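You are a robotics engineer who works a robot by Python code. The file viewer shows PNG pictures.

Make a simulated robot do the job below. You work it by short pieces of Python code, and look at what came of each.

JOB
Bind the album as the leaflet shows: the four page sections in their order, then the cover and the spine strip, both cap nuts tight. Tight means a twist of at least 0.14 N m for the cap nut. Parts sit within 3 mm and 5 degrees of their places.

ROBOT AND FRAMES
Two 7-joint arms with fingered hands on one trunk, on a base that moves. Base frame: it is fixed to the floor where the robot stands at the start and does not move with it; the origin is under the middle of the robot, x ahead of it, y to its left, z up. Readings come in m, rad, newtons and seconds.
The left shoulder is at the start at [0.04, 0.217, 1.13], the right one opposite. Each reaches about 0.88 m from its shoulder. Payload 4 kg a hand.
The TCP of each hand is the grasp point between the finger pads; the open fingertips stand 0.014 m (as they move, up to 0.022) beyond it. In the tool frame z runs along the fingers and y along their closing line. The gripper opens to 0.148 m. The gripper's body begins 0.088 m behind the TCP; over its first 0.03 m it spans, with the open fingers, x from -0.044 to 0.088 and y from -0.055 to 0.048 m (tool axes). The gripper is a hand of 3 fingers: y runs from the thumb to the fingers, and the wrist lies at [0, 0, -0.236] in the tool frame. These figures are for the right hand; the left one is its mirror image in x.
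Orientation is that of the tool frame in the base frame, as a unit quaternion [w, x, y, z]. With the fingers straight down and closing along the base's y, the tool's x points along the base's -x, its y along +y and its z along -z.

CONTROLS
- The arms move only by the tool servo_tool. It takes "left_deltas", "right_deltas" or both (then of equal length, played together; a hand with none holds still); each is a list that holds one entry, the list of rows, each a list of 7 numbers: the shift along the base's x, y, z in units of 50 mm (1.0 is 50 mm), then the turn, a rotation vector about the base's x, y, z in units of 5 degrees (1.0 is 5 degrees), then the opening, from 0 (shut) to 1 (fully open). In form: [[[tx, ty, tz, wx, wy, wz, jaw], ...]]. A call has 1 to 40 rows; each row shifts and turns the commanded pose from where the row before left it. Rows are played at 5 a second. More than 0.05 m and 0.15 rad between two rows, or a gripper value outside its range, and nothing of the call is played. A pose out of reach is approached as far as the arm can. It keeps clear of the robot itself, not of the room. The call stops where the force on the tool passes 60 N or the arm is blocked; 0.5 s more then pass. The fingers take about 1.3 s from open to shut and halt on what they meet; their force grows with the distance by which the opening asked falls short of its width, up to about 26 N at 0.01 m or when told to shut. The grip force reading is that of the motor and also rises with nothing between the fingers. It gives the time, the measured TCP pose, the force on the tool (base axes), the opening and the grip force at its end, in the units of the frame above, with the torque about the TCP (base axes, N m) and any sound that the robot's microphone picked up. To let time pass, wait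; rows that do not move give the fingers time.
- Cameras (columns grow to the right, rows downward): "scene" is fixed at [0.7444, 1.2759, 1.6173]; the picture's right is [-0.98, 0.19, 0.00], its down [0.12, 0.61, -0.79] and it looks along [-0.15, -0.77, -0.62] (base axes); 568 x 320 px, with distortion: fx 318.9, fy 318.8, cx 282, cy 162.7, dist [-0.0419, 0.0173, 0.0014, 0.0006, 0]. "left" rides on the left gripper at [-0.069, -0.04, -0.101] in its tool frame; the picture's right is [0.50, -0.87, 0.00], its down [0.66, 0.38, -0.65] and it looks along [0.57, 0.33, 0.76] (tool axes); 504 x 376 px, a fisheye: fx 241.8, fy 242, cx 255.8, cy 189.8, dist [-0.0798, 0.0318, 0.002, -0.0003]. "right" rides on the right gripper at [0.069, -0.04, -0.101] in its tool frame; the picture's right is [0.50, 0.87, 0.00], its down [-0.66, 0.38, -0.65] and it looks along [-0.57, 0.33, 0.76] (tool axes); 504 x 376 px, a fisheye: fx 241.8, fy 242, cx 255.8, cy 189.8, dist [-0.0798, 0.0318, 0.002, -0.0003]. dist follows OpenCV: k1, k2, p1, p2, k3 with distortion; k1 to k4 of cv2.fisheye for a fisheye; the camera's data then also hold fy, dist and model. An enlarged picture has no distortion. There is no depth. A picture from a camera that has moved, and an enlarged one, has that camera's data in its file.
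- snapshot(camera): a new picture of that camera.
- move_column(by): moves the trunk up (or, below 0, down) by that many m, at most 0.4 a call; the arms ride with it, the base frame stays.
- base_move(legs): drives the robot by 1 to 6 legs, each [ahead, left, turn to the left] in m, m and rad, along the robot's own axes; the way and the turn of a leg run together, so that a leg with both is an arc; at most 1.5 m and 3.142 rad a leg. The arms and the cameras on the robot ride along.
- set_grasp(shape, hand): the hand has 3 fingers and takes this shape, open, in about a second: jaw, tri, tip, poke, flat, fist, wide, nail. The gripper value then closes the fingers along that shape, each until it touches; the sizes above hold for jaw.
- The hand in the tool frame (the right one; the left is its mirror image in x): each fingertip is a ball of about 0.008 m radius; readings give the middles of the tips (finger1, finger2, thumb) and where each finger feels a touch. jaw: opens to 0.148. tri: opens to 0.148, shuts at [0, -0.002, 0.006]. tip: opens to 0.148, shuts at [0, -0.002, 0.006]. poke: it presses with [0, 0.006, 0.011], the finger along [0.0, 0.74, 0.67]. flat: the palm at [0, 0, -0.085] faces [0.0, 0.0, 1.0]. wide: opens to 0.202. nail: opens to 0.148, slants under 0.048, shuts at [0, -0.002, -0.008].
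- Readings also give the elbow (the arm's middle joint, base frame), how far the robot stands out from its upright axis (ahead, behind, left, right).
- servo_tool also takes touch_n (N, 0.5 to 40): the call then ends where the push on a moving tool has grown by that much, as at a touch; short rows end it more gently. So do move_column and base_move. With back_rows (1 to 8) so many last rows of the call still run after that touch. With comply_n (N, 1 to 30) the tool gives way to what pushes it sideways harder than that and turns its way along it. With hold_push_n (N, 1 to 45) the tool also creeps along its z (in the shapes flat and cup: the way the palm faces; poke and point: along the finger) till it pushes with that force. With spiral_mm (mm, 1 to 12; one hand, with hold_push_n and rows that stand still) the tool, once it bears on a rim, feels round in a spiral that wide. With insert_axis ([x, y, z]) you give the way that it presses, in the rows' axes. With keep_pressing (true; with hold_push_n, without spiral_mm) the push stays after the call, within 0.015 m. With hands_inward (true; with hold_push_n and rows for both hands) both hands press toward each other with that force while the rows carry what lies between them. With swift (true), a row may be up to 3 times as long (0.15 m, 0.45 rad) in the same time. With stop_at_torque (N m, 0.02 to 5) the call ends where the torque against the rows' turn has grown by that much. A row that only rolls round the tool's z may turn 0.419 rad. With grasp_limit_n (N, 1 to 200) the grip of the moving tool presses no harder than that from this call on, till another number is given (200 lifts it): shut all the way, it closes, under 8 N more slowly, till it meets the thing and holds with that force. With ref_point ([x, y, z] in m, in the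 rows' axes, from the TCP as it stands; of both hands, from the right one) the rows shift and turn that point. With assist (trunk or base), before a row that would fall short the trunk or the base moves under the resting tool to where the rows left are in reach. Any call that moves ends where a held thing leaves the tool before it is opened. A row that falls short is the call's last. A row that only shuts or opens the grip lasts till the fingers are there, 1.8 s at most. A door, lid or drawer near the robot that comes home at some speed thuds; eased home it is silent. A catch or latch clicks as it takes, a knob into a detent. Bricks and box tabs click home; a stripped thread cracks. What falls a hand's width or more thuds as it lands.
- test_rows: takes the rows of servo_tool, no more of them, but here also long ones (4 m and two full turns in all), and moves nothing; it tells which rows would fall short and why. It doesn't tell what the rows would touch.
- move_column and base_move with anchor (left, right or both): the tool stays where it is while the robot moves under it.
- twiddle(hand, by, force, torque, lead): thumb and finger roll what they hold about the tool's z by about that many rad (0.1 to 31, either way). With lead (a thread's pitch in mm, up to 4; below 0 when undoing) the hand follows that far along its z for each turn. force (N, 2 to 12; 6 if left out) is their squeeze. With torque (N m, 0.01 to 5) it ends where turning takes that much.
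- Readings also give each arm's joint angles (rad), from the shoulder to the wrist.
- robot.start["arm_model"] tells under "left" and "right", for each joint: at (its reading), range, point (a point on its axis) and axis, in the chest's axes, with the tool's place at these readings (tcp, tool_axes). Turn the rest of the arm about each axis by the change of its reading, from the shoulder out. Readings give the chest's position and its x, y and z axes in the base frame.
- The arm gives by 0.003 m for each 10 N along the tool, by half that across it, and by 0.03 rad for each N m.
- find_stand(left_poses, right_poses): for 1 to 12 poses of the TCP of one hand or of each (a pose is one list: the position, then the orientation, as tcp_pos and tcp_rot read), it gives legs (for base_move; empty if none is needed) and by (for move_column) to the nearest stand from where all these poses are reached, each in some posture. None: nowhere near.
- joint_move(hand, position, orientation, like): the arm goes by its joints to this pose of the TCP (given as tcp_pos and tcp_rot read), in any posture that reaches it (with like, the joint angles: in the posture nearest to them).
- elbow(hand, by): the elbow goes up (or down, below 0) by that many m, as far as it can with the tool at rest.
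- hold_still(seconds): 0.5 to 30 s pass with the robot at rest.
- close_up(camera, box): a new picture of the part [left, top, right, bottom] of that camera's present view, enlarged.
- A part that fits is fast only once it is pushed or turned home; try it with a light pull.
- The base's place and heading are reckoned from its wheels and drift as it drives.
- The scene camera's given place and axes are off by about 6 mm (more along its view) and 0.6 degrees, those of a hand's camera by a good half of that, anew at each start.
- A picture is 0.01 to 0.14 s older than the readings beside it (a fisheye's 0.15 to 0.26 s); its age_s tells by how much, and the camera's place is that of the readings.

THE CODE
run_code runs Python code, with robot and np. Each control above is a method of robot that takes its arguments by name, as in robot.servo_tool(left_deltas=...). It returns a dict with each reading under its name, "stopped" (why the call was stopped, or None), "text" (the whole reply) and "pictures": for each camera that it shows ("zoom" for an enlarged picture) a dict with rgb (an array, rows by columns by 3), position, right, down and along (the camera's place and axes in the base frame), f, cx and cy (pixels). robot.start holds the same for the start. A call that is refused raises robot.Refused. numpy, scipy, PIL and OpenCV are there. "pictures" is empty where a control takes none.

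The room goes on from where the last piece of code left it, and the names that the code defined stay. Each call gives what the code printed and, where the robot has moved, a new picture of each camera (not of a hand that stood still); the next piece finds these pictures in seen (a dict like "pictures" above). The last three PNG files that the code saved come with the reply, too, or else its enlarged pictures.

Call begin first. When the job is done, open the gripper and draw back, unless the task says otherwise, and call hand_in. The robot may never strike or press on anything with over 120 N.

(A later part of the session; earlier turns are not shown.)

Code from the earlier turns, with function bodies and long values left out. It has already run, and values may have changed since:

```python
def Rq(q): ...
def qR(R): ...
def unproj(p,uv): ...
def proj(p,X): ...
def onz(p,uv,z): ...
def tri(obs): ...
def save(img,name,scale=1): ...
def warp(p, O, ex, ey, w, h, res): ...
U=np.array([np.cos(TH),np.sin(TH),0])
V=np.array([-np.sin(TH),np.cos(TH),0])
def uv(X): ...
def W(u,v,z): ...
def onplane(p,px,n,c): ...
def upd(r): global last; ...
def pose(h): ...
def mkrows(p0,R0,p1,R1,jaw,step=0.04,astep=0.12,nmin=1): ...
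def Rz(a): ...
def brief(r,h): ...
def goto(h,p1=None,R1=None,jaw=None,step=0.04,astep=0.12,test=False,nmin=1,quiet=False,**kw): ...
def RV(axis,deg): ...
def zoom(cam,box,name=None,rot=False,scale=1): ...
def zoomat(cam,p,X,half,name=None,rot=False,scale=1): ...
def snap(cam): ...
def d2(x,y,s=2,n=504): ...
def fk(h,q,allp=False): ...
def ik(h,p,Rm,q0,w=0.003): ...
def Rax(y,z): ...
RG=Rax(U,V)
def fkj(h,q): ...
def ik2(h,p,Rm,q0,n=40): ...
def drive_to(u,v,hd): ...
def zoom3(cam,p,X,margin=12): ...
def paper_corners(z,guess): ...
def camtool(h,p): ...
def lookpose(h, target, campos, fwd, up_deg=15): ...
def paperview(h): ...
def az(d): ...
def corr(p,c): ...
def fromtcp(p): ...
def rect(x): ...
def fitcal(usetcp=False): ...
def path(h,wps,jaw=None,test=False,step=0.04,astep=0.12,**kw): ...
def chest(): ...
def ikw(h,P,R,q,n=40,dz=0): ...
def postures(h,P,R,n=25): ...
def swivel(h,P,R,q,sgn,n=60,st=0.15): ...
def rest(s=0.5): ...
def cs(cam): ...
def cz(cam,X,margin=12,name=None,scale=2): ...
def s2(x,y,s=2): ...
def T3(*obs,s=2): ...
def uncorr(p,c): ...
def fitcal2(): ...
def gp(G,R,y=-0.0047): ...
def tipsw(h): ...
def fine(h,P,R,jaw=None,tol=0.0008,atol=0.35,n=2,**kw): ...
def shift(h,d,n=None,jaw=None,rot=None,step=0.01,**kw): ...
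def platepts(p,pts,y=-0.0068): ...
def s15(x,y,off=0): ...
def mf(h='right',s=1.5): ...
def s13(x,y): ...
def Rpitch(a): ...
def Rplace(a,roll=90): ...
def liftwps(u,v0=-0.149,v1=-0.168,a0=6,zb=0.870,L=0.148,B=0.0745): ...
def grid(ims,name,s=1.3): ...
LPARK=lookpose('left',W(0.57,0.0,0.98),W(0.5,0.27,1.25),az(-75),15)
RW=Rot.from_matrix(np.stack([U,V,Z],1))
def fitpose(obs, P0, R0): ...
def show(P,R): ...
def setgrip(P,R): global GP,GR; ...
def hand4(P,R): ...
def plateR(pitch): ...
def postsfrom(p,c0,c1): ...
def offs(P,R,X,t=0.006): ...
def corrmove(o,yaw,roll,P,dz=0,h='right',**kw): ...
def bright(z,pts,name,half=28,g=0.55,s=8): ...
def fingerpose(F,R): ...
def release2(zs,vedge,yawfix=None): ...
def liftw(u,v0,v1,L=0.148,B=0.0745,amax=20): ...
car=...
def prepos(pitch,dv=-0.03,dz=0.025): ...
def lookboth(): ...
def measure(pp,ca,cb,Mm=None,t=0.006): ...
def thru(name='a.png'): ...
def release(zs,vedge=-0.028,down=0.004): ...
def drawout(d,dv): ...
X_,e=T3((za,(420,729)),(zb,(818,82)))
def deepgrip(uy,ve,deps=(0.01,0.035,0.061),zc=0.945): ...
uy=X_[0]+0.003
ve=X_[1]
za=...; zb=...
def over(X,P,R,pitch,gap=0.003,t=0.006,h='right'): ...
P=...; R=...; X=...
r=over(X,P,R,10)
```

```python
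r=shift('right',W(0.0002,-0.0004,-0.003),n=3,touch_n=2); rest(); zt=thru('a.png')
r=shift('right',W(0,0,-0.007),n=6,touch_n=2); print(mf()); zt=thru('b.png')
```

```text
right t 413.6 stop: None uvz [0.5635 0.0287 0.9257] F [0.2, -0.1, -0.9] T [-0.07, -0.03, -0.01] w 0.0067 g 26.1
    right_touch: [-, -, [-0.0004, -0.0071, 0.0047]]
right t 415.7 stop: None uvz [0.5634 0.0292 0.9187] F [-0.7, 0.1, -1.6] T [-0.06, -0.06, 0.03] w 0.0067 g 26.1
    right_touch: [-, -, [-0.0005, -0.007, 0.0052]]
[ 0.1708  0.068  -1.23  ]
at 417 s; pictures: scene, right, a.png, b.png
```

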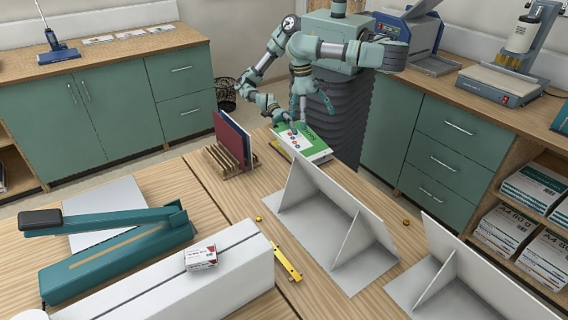

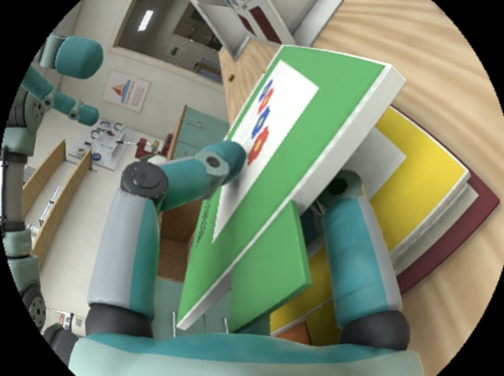

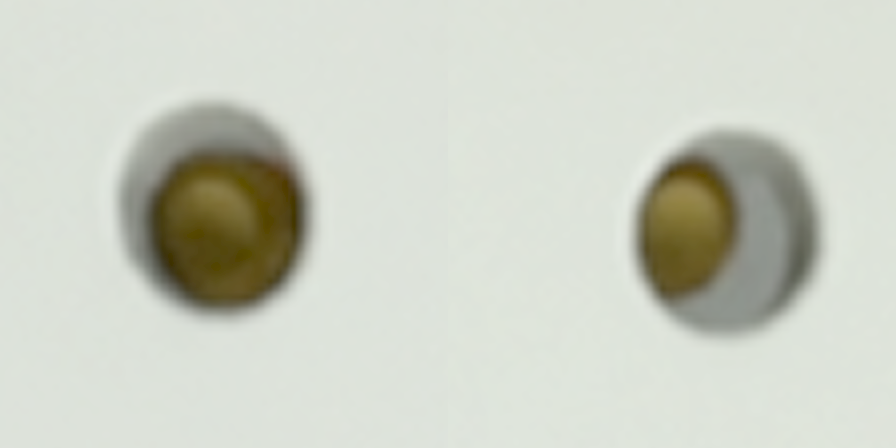

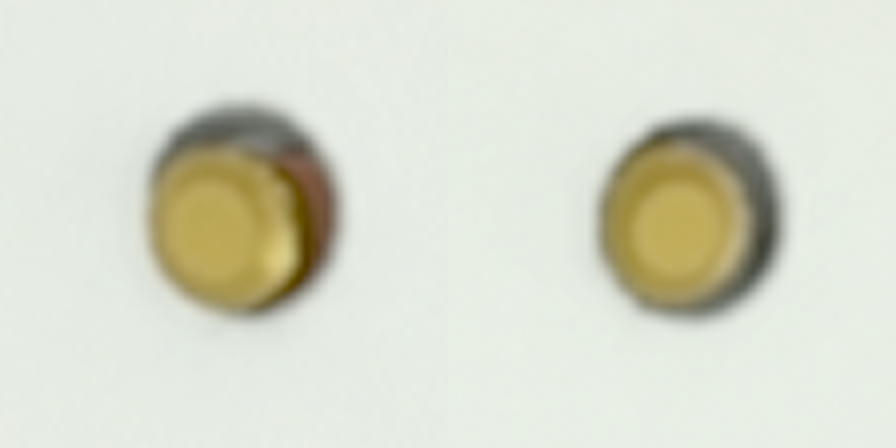

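```python
r=shift('right',W(-0.0006,0,0),n=1)
r=release(0.877,down=0.002)
```

```text
right t 417.5 stop: None uvz [0.5633 0.0294 0.9186] F [1.5, -0.5, -1.3] T [-0.06, -0.01, 0.01] w 0.0067 g 25.9
    right_touch: [-, -, [0.0002, -0.0069, 0.0049]]
right t 418.6 stop: None uvz [0.5638 0.0299 0.917 ] F [1.2, -0.8, -1.5] T [-0.04, -0.05, -0.02] w 0.0067 g 25.9
    right_touch: [-, -, [-0.0001, -0.0073, 0.0052]]
right t 420.8 stop: None uvz [0.5622 0.0297 0.9166] F [0.5, -0.6, -1.6] T [-0.03, 0.01, 0.02] w 0.0279 g 0.0
    right_touch: [[0.0191, 0.0039, 0.0063], [-0.0191, 0.0035, 0.0076], -]
[-0.074 -0.273 -2.34 ] [[0.5798 0.0332 0.9042]
 [0.5443 0.0354 0.9045]
 [0.5633 0.0379 0.9378]]
right t 425.0 stop: None uvz [ 0.5634 -0.016   0.9048] F [-0.6, 0.7, -1.1] T [-0.04, 0.0, -0.01] w 0.0285 g 0.0
   q [0.642, 0.616, -1.103, 2.147, -2.599, 0.689, -0.04] elbow [ 0.5145 -0.511   0.94  ]
[ 0.139  -0.0817 -0.8   ] [[ 0.5814 -0.0156  0.8935]
 [ 0.5453 -0.0123  0.8914]
 [ 0.5646 -0.0035  0.9242]]
right t 430.0 stop: None uvz [ 0.5642 -0.0708  0.9044] F [-0.1, 0.5, 1.0] T [-0.03, -0.01, 0.02] w 0.0276 g 0.0
right t 431.8 stop: None uvz [ 0.5632 -0.1012  0.9138] F [-0.7, 0.1, 0.1] T [0.0, 0.0, -0.01] w 0.0274 g 0.1
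at 432 s; pictures: scene, right, a.png, b.png
```

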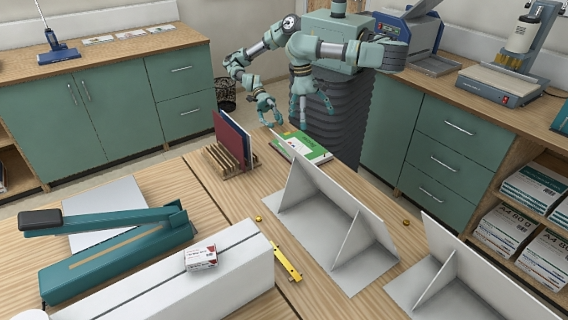

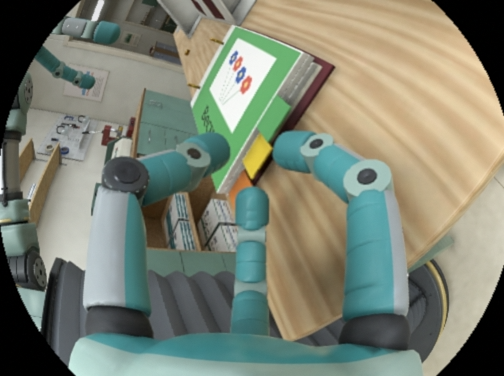

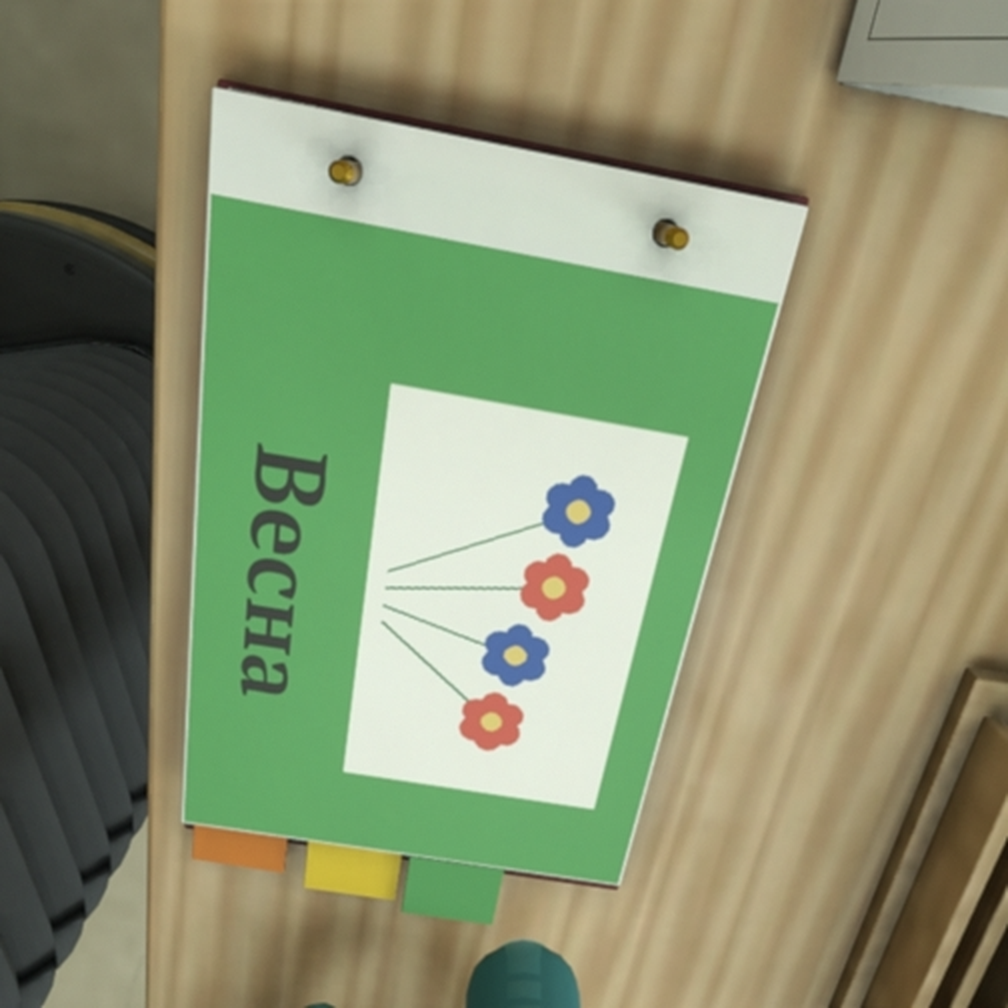

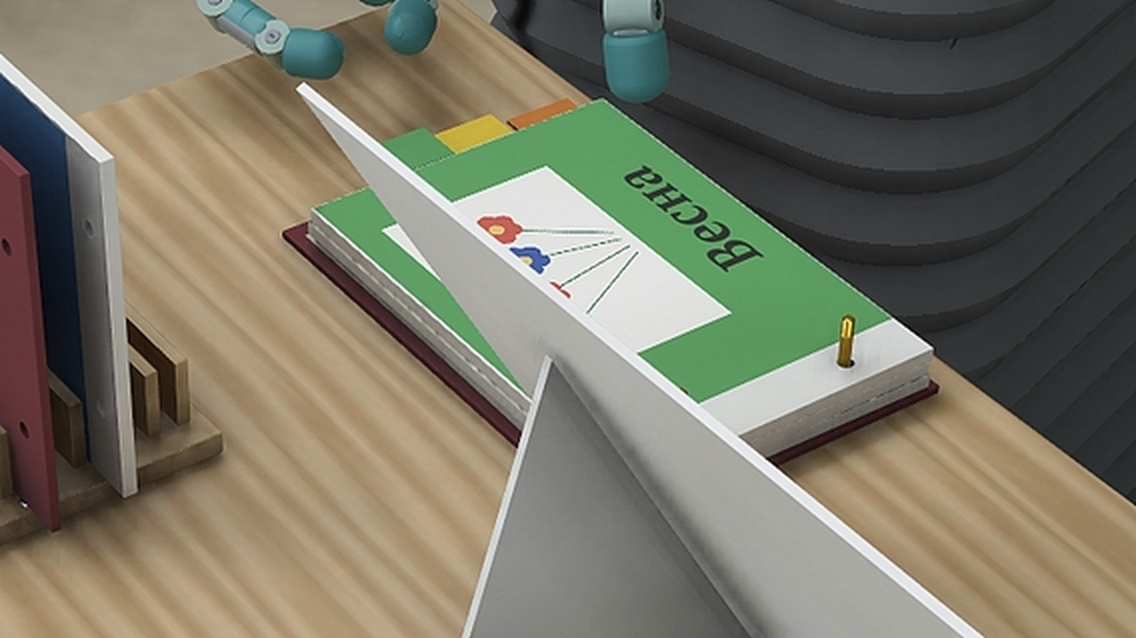

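```python
r=path('left',[LPARK])
r=path('right',[(W(0.6,-0.2,0.98),Rplace(10,70)),(W(0.72,-0.24,1.0),Rplace(0,15)),(gp(W(0.783,-0.2,0.998),RG,-0.0045),RG)],jaw=0.14,step=0.025,astep=0.1)
fine('right',gp(W(0.7825,-0.185,0.998),RG,-0.0045),RG); print(uv(tipsw('right')))
zb=cz('right',[W(0.76,-0.17,0.95),W(0.82,-0.16,1.03),W(0.78,-0.138,1.02),W(0.82,-0.13,0.95)],8,'b.png')
```

```text
left t 434.0 stop: None uvz [0.5271 0.164  1.184 ] F [-0.4, -0.2, -0.6] T [0.02, 0.04, 0.01] w 0.1457 g 0.2
   q [1.913, 0.894, -1.335, 1.674, -1.824, 2.213, 0.658] elbow [0.2809 0.3455 1.2735]
right t 439.0 stop: None uvz [ 0.786  -0.2093  0.9958] F [0.0, 0.1, 0.2] T [0.0, -0.02, 0.01] w 0.0206 g 0.0
   q [1.407, 0.916, -1.95, 1.304, -2.393, -1.145, -0.335] elbow [ 0.5785 -0.5787  1.1371]
   off by [-0.0015 -0.0033 -0.0022] 0.2 deg
right at [ 0.7876 -0.1915  0.9975] err mm [ 0.6 -0.5 -0.5] deg [0.23 0.25 0.06] F [0.1, 0.2, 1.8]
[[ 0.7972 -0.1852  1.0137]
 [ 0.7961 -0.1865  0.983 ]
 [ 0.7694 -0.1848  0.9978]]
at 442 s; pictures: scene, right, left, b.png
```

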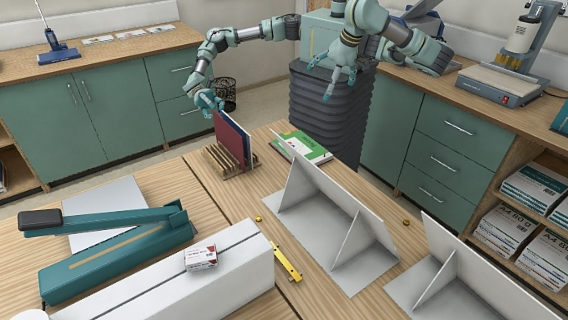

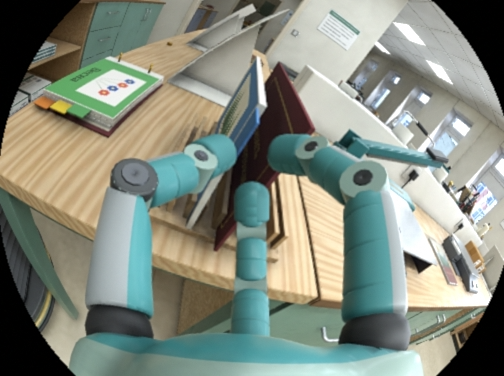

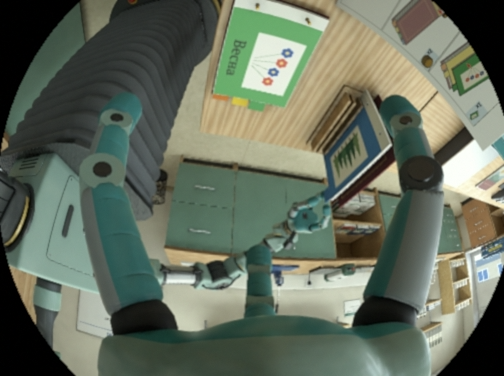

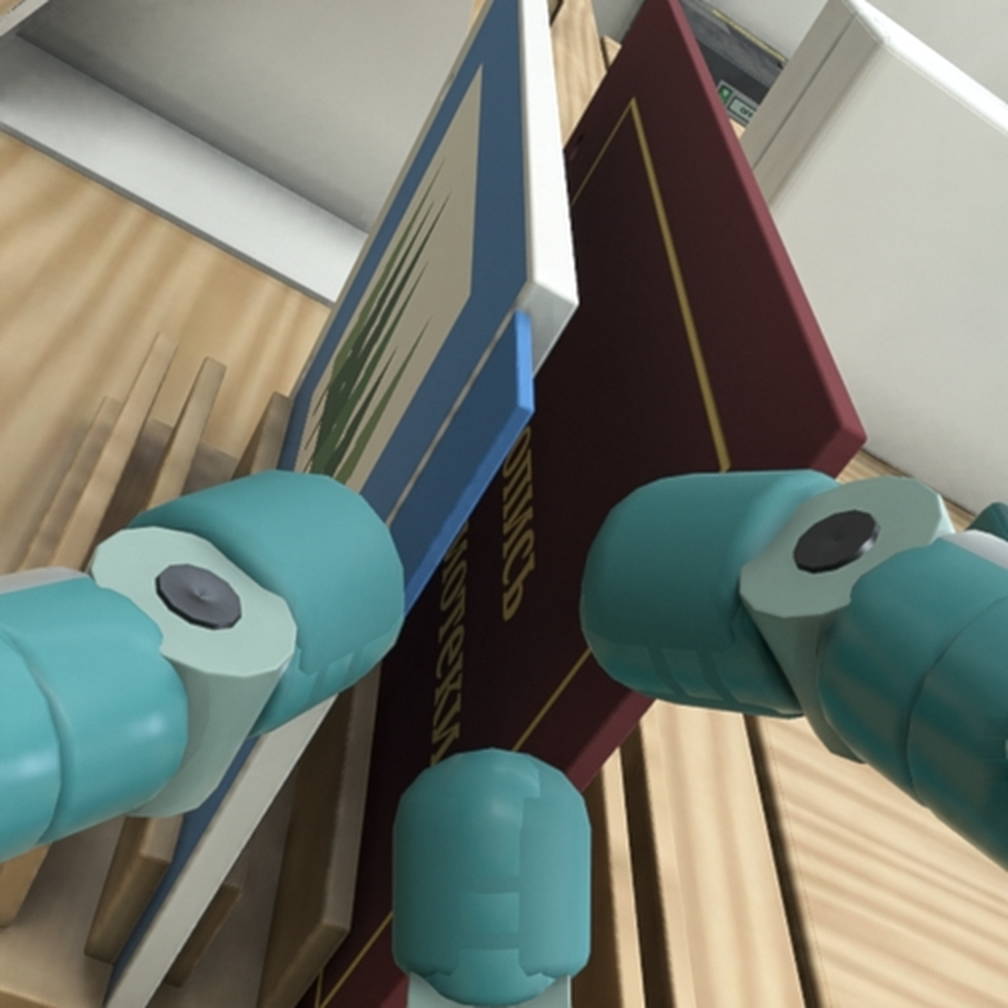

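```python
print(uv(onplane(zb,[s2(519,406),s2(533,410)],V,-0.1625)))
r=drawout((-0.0005,0.033,0.0005),0.078)
fine('right',gp(W(0.7845,-0.232,0.945),RG,-0.005),RG,touch_n=3); print(uv(tipsw('right')))
zb=cz('right',[W(0.77,-0.24,0.9),W(0.82,-0.16,0.98),W(0.782,-0.22,1.02),W(0.785,-0.22,0.87)],5,'b.png')
za=cz('left',[W(0.78,-0.26,0.87),W(0.78,-0.13,0.87),W(0.78,-0.26,1.03),W(0.78,-0.13,1.03)],8,'a.png')
```

```text
[[ 0.7807 -0.1625  1.0138]
 [ 0.7821 -0.1625  1.0141]]
right t 444.4 stop: None uvz [ 0.7875 -0.1582  0.998 ] F [0.3, 0.1, 0.2] T [0.0, 0.02, 0.0] w 0.0206 g 0.1
[[ 0.797  -0.1517  1.0137]
 [ 0.7958 -0.1529  0.983 ]
 [ 0.7691 -0.1512  0.9978]]
right t 446.5 stop: None uvz [ 0.7872 -0.1577  0.9975] F [0.4, 0.0, 0.0] T [0.0, 0.0, 0.02] w 0.0025 g 8.1
    right_touch: [[0.0035, 0.002, 0.0053], [-0.0033, 0.0009, 0.0059], [0.0002, -0.0027, 0.0061]]
right t 450.1 stop: None uvz [ 0.7878 -0.235   0.9966] F [-1.3, 0.7, -0.7] T [0.01, -0.02, -0.01] w 0.0025 g 8.0
    right_touch: [[0.0028, 0.0019, 0.005], -, [0.0005, -0.0031, 0.0049]]
[-0.0581  0.5477  0.1   ]
right t 453.9 stop: None uvz [ 0.7886 -0.2363  0.9976] F [0.1, -0.2, 0.2] T [-0.02, 0.02, 0.0] w 0.0236 g 0.0
[[ 0.7993 -0.2306  1.0148]
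 [ 0.7986 -0.2302  0.9812]
 [ 0.7678 -0.23    0.997 ]]
right at [ 0.7891 -0.2374  0.9451] err mm [-0.4  0.6  0.1] deg [-0.09 -0.16  0.06] F [0.5, 0.6, 0.8]
[[ 0.7997 -0.2316  0.9623]
 [ 0.7992 -0.2313  0.9287]
 [ 0.7683 -0.2312  0.9443]]
at 458 s; pictures: scene, right, b.png, a.png
```

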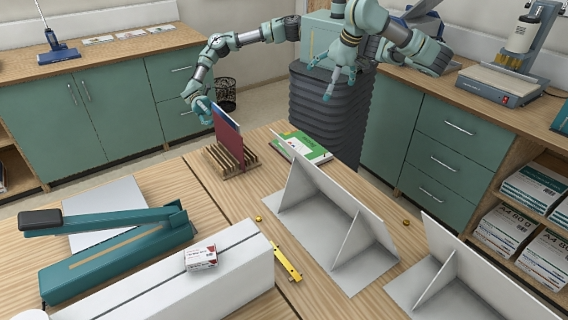

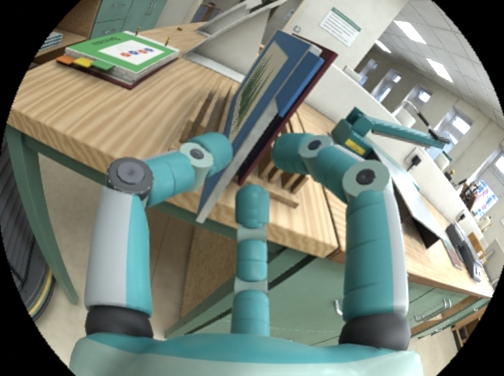

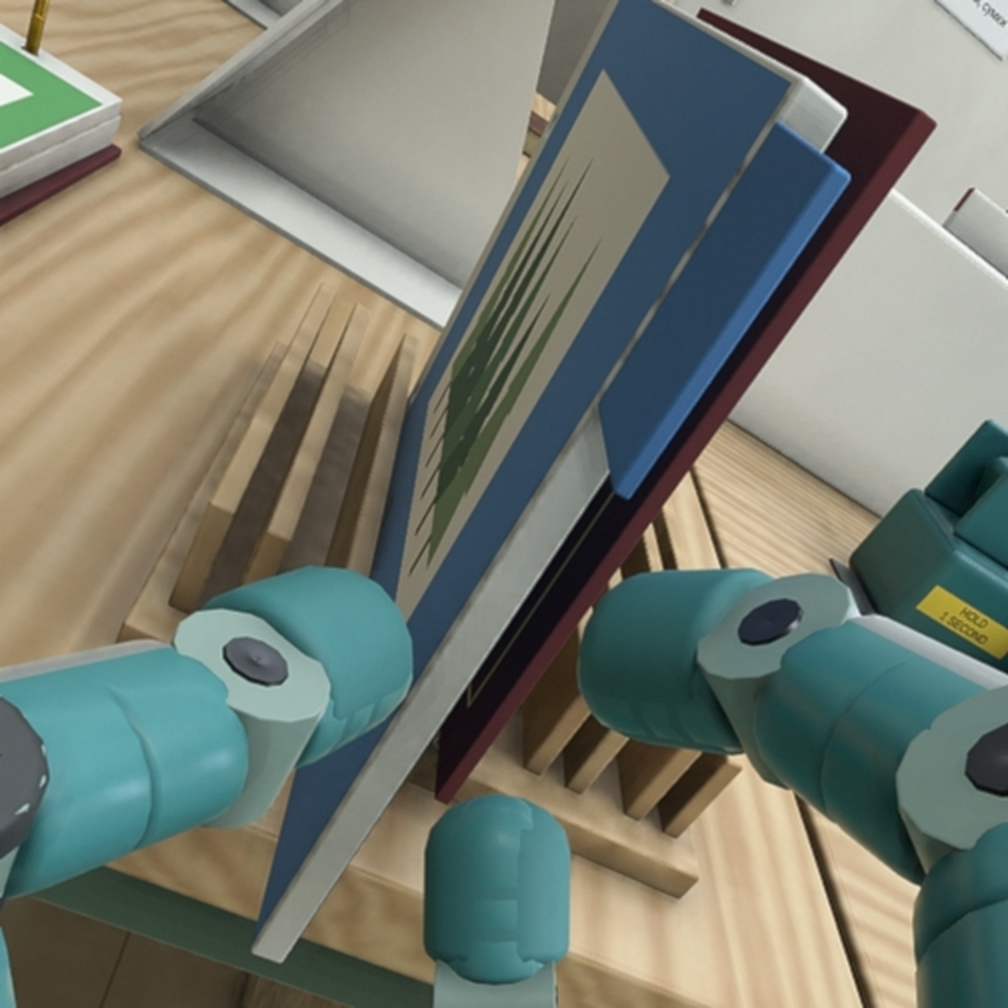

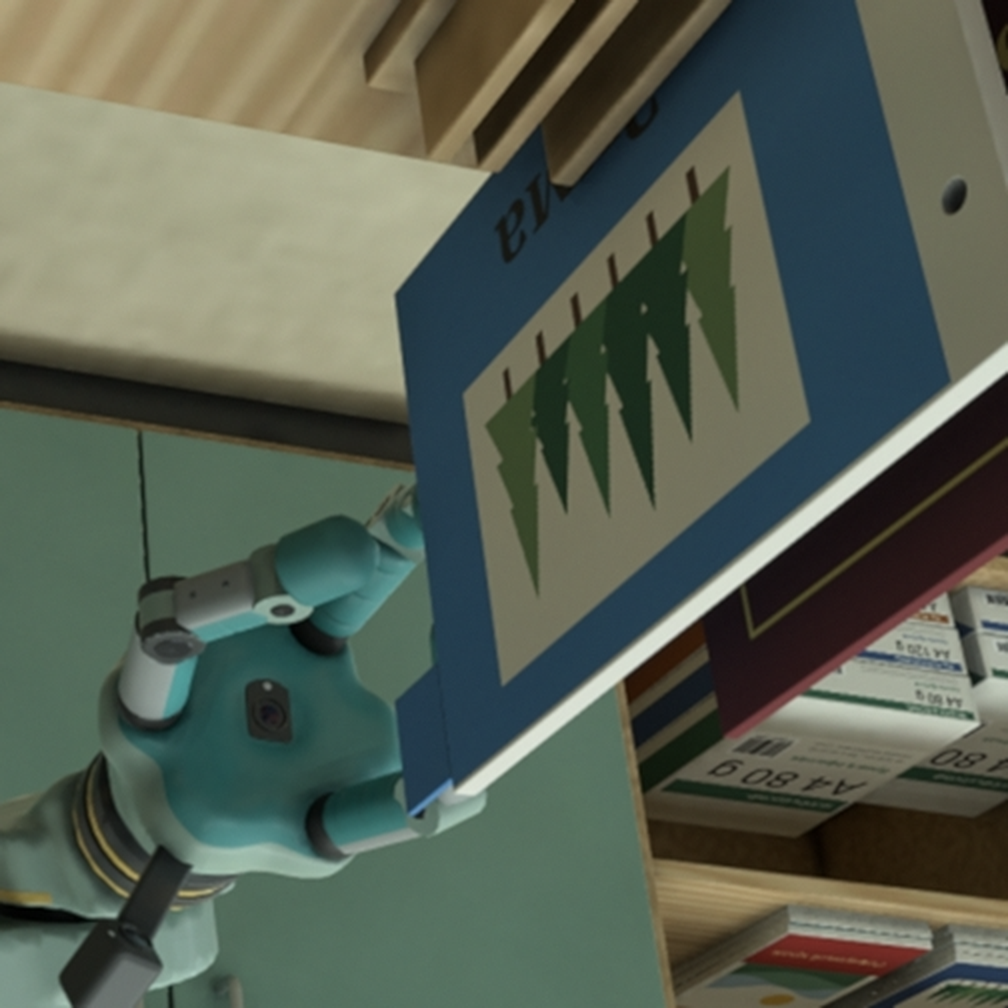

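```python
X_,e=T3((za,(457,792)),(zb,(801,75))); print(X_,e,T3((za,(395,295)),(zb,(252,951))))
uy=X_[0]+0.003; ve=X_[1]
if abs(uy-0.784)<0.004 and abs(ve+0.216)<0.008:
    r=deepgrip(uy,ve,(0.01,0.035,0.06))
    i1=cs('right'); save(i1['rgb'],'a.png')
    if not r['stopped']: r=path('right',liftw(uy,ve+0.06,-0.17),step=0.005,astep=0.03,touch_n=6)
    if not r['stopped']: r=path('right',[(gp(W(uy,-0.175,1.065),Rpitch(20),-0.005),Rpitch(20))],step=0.005,touch_n=5)
    print(mf())
```

```text
[ 0.7805 -0.2154  1.0165] [0.0001, 0.0001] (array([ 0.7804, -0.2153,  0.87  ]), [0.0008, 0.0008])
right t 460.3 stop: None uvz [ 0.7876 -0.2108  0.946 ] F [0.4, -0.5, -0.4] T [0.02, -0.03, 0.01] w 0.0236 g 0.1
right t 462.3 stop: None uvz [ 0.7878 -0.186   0.9451] F [-0.8, -0.7, 0.2] T [0.01, -0.01, 0.02] w 0.0236 g 0.2
right t 464.3 stop: None uvz [ 0.79   -0.1608  0.9436] F [0.4, 0.7, -0.1] T [-0.04, -0.02, -0.02] w 0.0236 g 0.1
right at [ 0.7875 -0.1611  0.9463] err mm [-0.6  0.3  1.3] deg [-0.14 -0.09  0.13] F [0.2, -0.5, 1.2]
[[ 0.7981 -0.1554  0.9635]
 [ 0.7976 -0.155   0.9299]
 [ 0.7667 -0.155   0.9456]]
right t 468.5 stop: None uvz [ 0.7873 -0.1606  0.9462] F [-0.3, 0.5, -0.9] T [-0.02, 0.03, 0.07] w 0.0054 g 25.8
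    right_touch: [-, -, [0.0, -0.0059, 0.0055]]
[[0.004, 0.0052, 0.0055], [-0.0066, 0.0051, 0.004], [-0.0003, -0.0114, 0.0064]] [-0.2903  0.6912  0.15  ]
right t 472.9 stop: None uvz [ 0.7893 -0.1769  0.992 ] F [-0.6, 0.4, -0.9] T [-0.01, 0.04, 0.05] w 0.0055 g 26.1
   q [1.742, 0.836, -2.255, 1.429, -2.623, -0.838, -0.201] elbow [ 0.5942 -0.5554  1.2081]
right t 476.6 stop: None uvz [ 0.7893 -0.1827  1.0669] F [0.4, 0.2, -1.8] T [-0.09, -0.03, 0.0] w 0.0054 g 26.0
   q [1.951, 0.855, -2.327, 1.496, -2.667, -0.845, -0.042] elbow [ 0.5821 -0.5675  1.2568]
[ 0.0602 -0.113  -1.73  ]
at 478 s; pictures: scene, right, a.png
```

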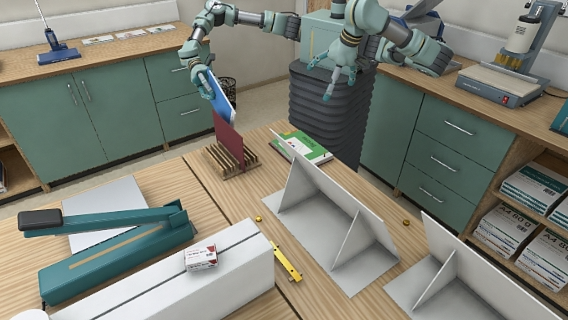

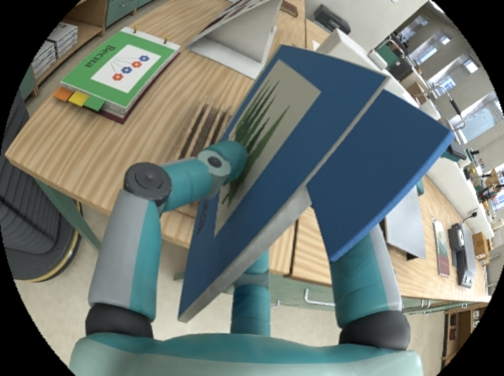

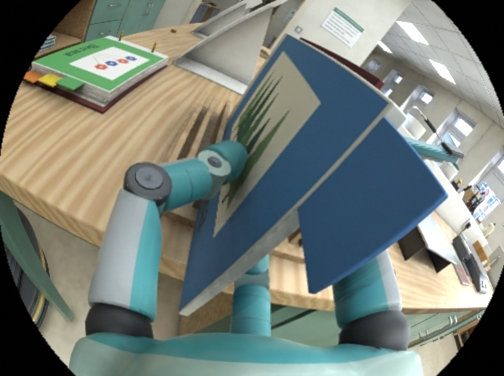

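```python
car2=[(W(0.70,-0.16,1.07),Rplace(20,0)),(W(0.64,-0.14,1.065),Rplace(20,35)),(W(0.59,-0.09,1.055),Rplace(20,65)),(W(0.565,-0.05,1.04),Rplace(20,90))]
r=path('right',car2,step=0.012,astep=0.05); print(mf())
za,zb=prepos(11)
```

```text
right t 487.3 stop: None uvz [ 0.5641 -0.0488  1.0411] F [0.1, -0.3, -1.1] T [-0.08, -0.05, 0.03] w 0.0054 g 26.4
   q [1.381, 0.829, -1.559, 2.323, -2.435, 0.471, 0.476] elbow [ 0.5967 -0.5487  1.1309]
[ 0.0523 -0.1314 -1.49  ]
right t 493.5 stop: None uvz [ 0.5658 -0.0011  0.949 ] F [-0.2, -0.3, -1.6] T [-0.1, -0.05, 0.02] w 0.0054 g 25.8
   q [0.744, 0.641, -1.227, 2.122, -2.709, 0.387, 0.278] elbow [ 0.5337 -0.5138  0.9644]
left t 495.3 stop: None uvz [0.5705 0.1229 1.0492] F [0.1, 0.5, -0.3] T [0.01, -0.03, -0.01] w 0.1457 g 0.1
   q [1.861, 0.545, -1.676, 1.817, -2.227, 2.224, 0.843] elbow [0.3905 0.2737 1.2772]
at 496 s; pictures: scene, right, left, a.png, b.png
```

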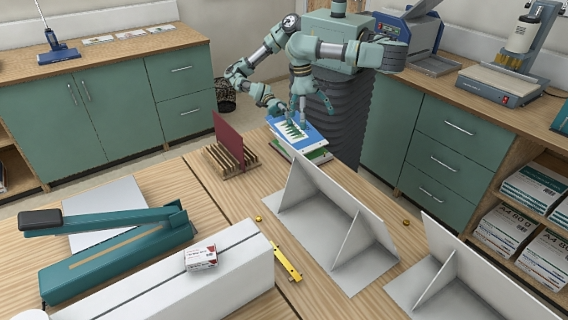

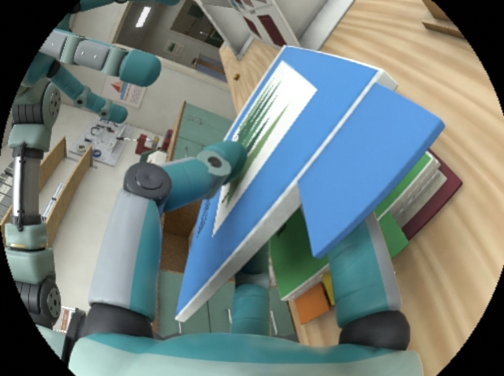

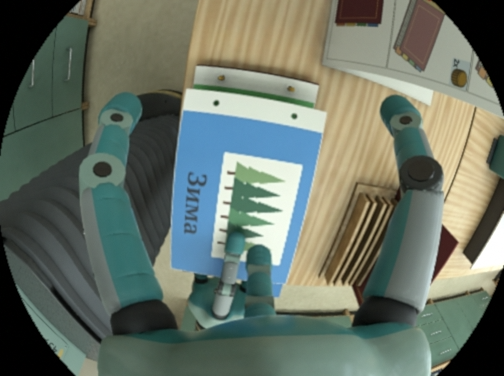

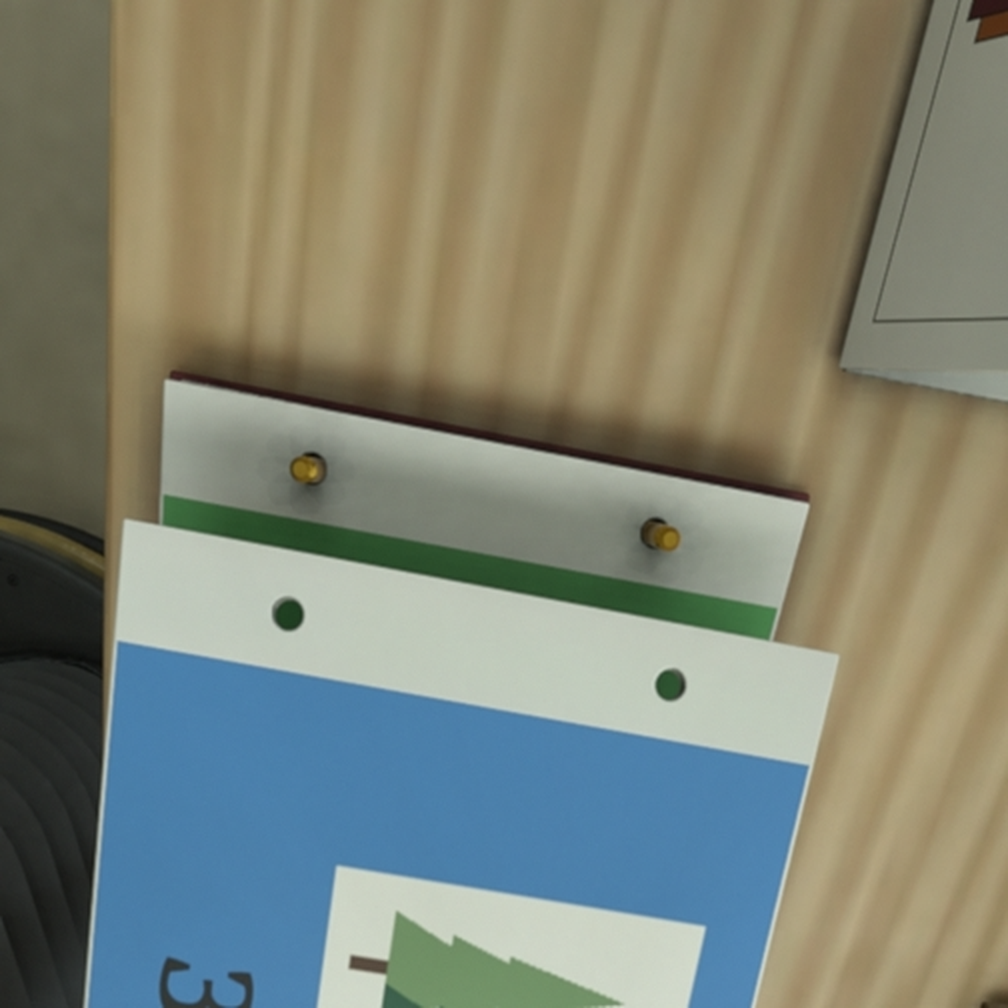

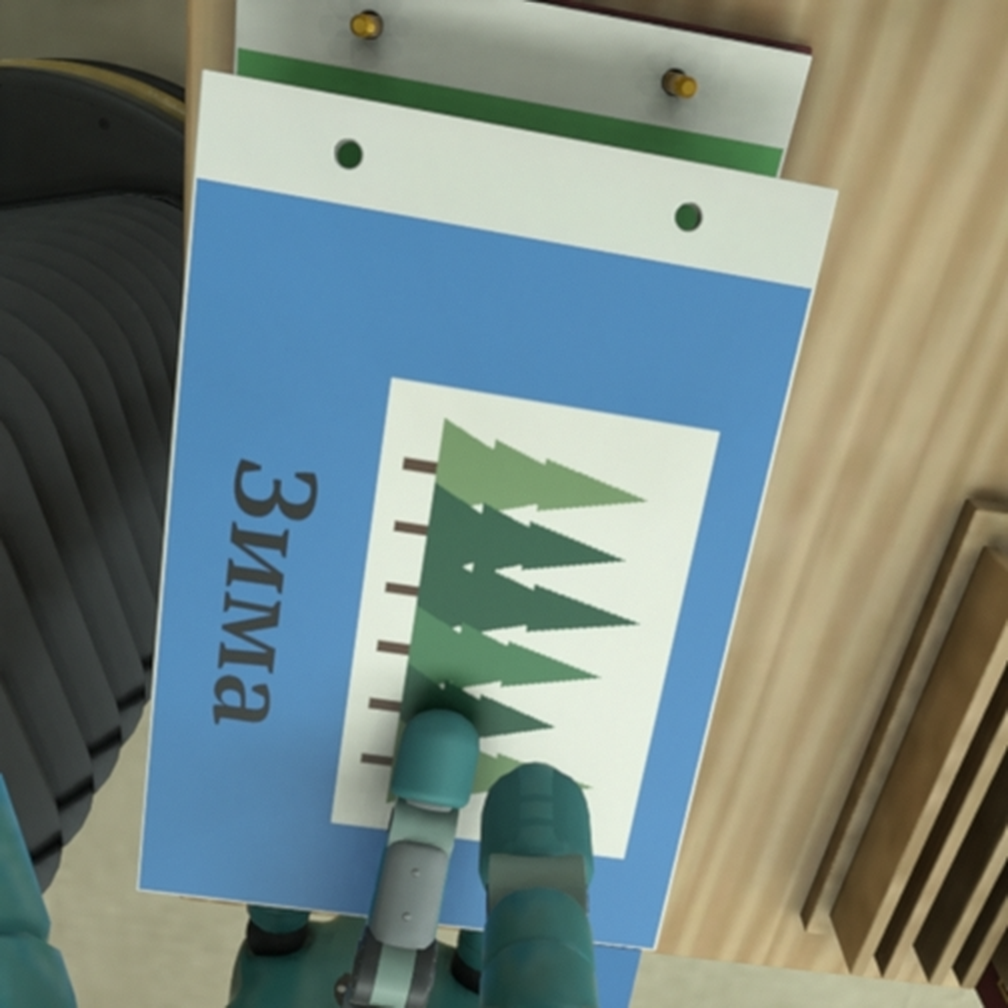

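```python
X,P,R,o,yaw,roll,gap=measure([(302,468.5),(668,539)],[(124,519),(839,655),(288,613.5),(671,684.5)],[(654,949),(137,889)])
r=over(X,P,R,11); zt=thru()
```

```text
posts [[0.5209, 0.1684, 0.9008], [0.6009, 0.1685, 0.9008]]
holes mid [0.5645 0.1419 0.9257] yaw,pitch,roll [ -0.02 -11.7    0.96]
[-0.13  0.05  0.1   0.23  0.04  0.1  -0.14  0.11  0.86 -0.22 -0.66 -0.37]
in tool [-0.0122 -0.0005  0.1447] [-2.6 -4.5  0.8]
need [-3.5 27.2  0. ] yaw 0.29 far side high by -0.94 gap mm 19.0
move [ -3.3  26.9 -17.7] [ 0.7  -0.94  0.28]
right t 498.2 stop: None uvz [0.5641 0.024  0.9328] F [0.1, -0.9, -2.2] T [-0.07, -0.01, -0.01] w 0.0054 g 26.1
    right_touch: [-, -, [-0.0004, -0.0061, 0.0043]]
at 499 s; pictures: scene, right, a.png
```

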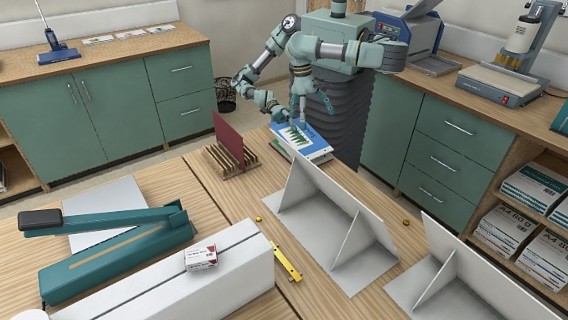

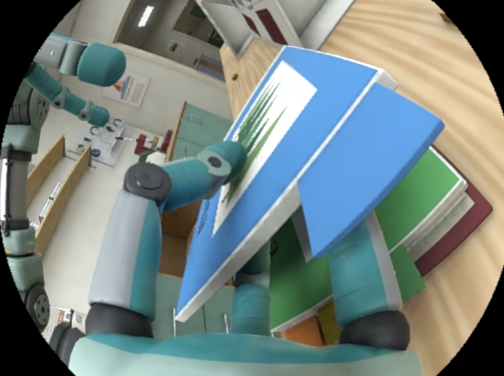

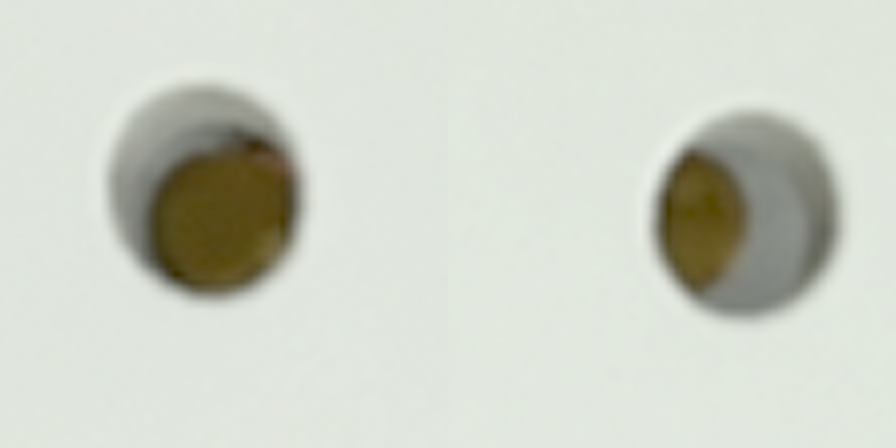

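```python
r=shift('right',W(-0.001,-0.0002,-0.003),n=3,touch_n=2); rest(); zt=thru('a.png')
r=shift('right',W(0,0,-0.007),n=6,touch_n=2); print(mf()); zt=thru('b.png')
```

```text
right t 500.1 stop: None uvz [0.5644 0.0259 0.9296] F [-0.2, 0.2, -2.1] T [-0.06, -0.03, -0.01] w 0.0054 g 26.0
    right_touch: [-, -, [0.0003, -0.0058, 0.0046]]
right t 502.3 stop: None uvz [0.5631 0.026  0.9217] F [-0.8, 1.0, -1.3] T [-0.07, -0.06, 0.03] w 0.0054 g 25.4
    right_touch: [-, -, [0.0006, -0.0062, 0.0048]]
[-0.138 -0.093 -1.23 ]
at 504 s; pictures: scene, right, a.png, b.png
```

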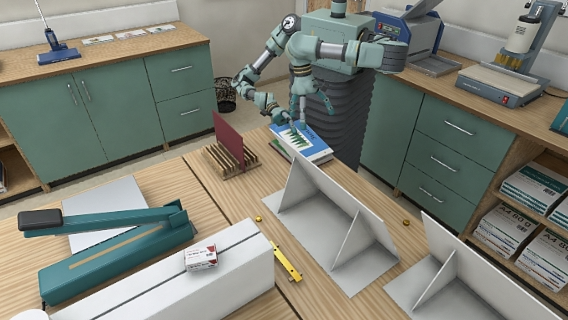

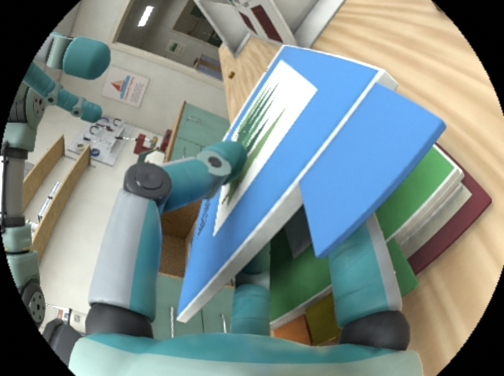

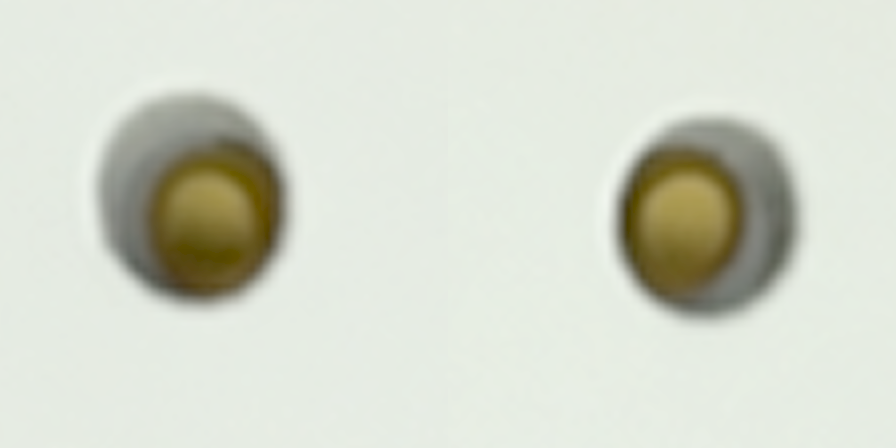

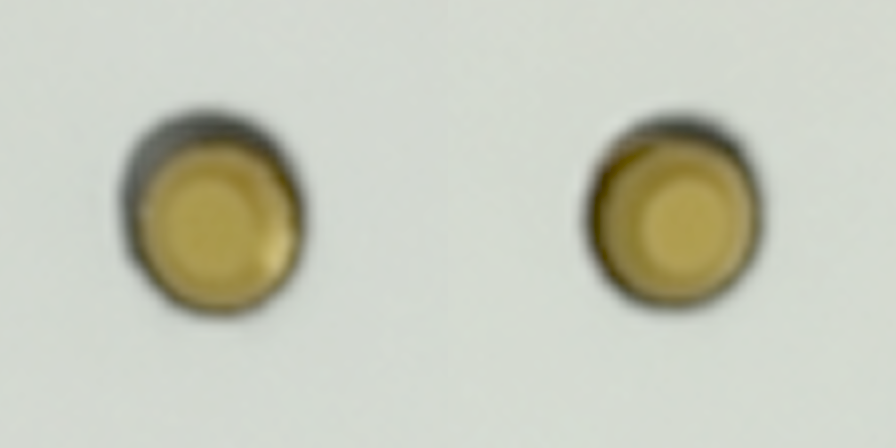

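```python
r=release(0.883,down=0.0008)
```

```text
right t 504.8 stop: None uvz [0.5624 0.0258 0.9206] F [1.3, -0.1, -1.4] T [-0.08, 0.0, 0.04] w 0.0054 g 25.8
    right_touch: [-, -, [-0.0004, -0.0063, 0.005]]
right t 507.1 stop: None uvz [0.5624 0.0255 0.9207] F [-0.4, -0.9, -0.7] T [-0.03, 0.0, 0.01] w 0.028 g 0.0
    right_touch: [[0.0181, 0.0034, 0.0074], [-0.0199, 0.0032, 0.006], -]
[ 0.1057 -0.3613 -1.18  ] [[0.5812 0.0282 0.9089]
 [0.5444 0.0309 0.9089]
 [0.5626 0.0332 0.9408]]
right t 511.0 stop: None uvz [ 0.5649 -0.0154  0.9089] F [0.2, 0.9, -0.8] T [0.01, 0.04, 0.01] w 0.0276 g 0.1
   q [0.709, 0.639, -1.171, 2.147, -2.599, 0.648, 0.023] elbow [ 0.5299 -0.512   0.9555]
[-0.0325  0.1773 -0.81  ] [[ 0.5837 -0.0153  0.8964]
 [ 0.5469 -0.0125  0.8966]
 [ 0.5656 -0.0037  0.9269]]
right t 516.5 stop: None uvz [ 0.564  -0.0723  0.9081] F [-0.4, -0.2, -0.6] T [-0.01, 0.0, -0.01] w 0.0276 g 0.1
right t 518.2 stop: None uvz [ 0.5639 -0.101   0.9177] F [-0.2, 0.0, -0.7] T [0.01, 0.0, 0.0] w 0.0276 g 0.0
at 519 s; pictures: scene, right, a.png, b.png
```

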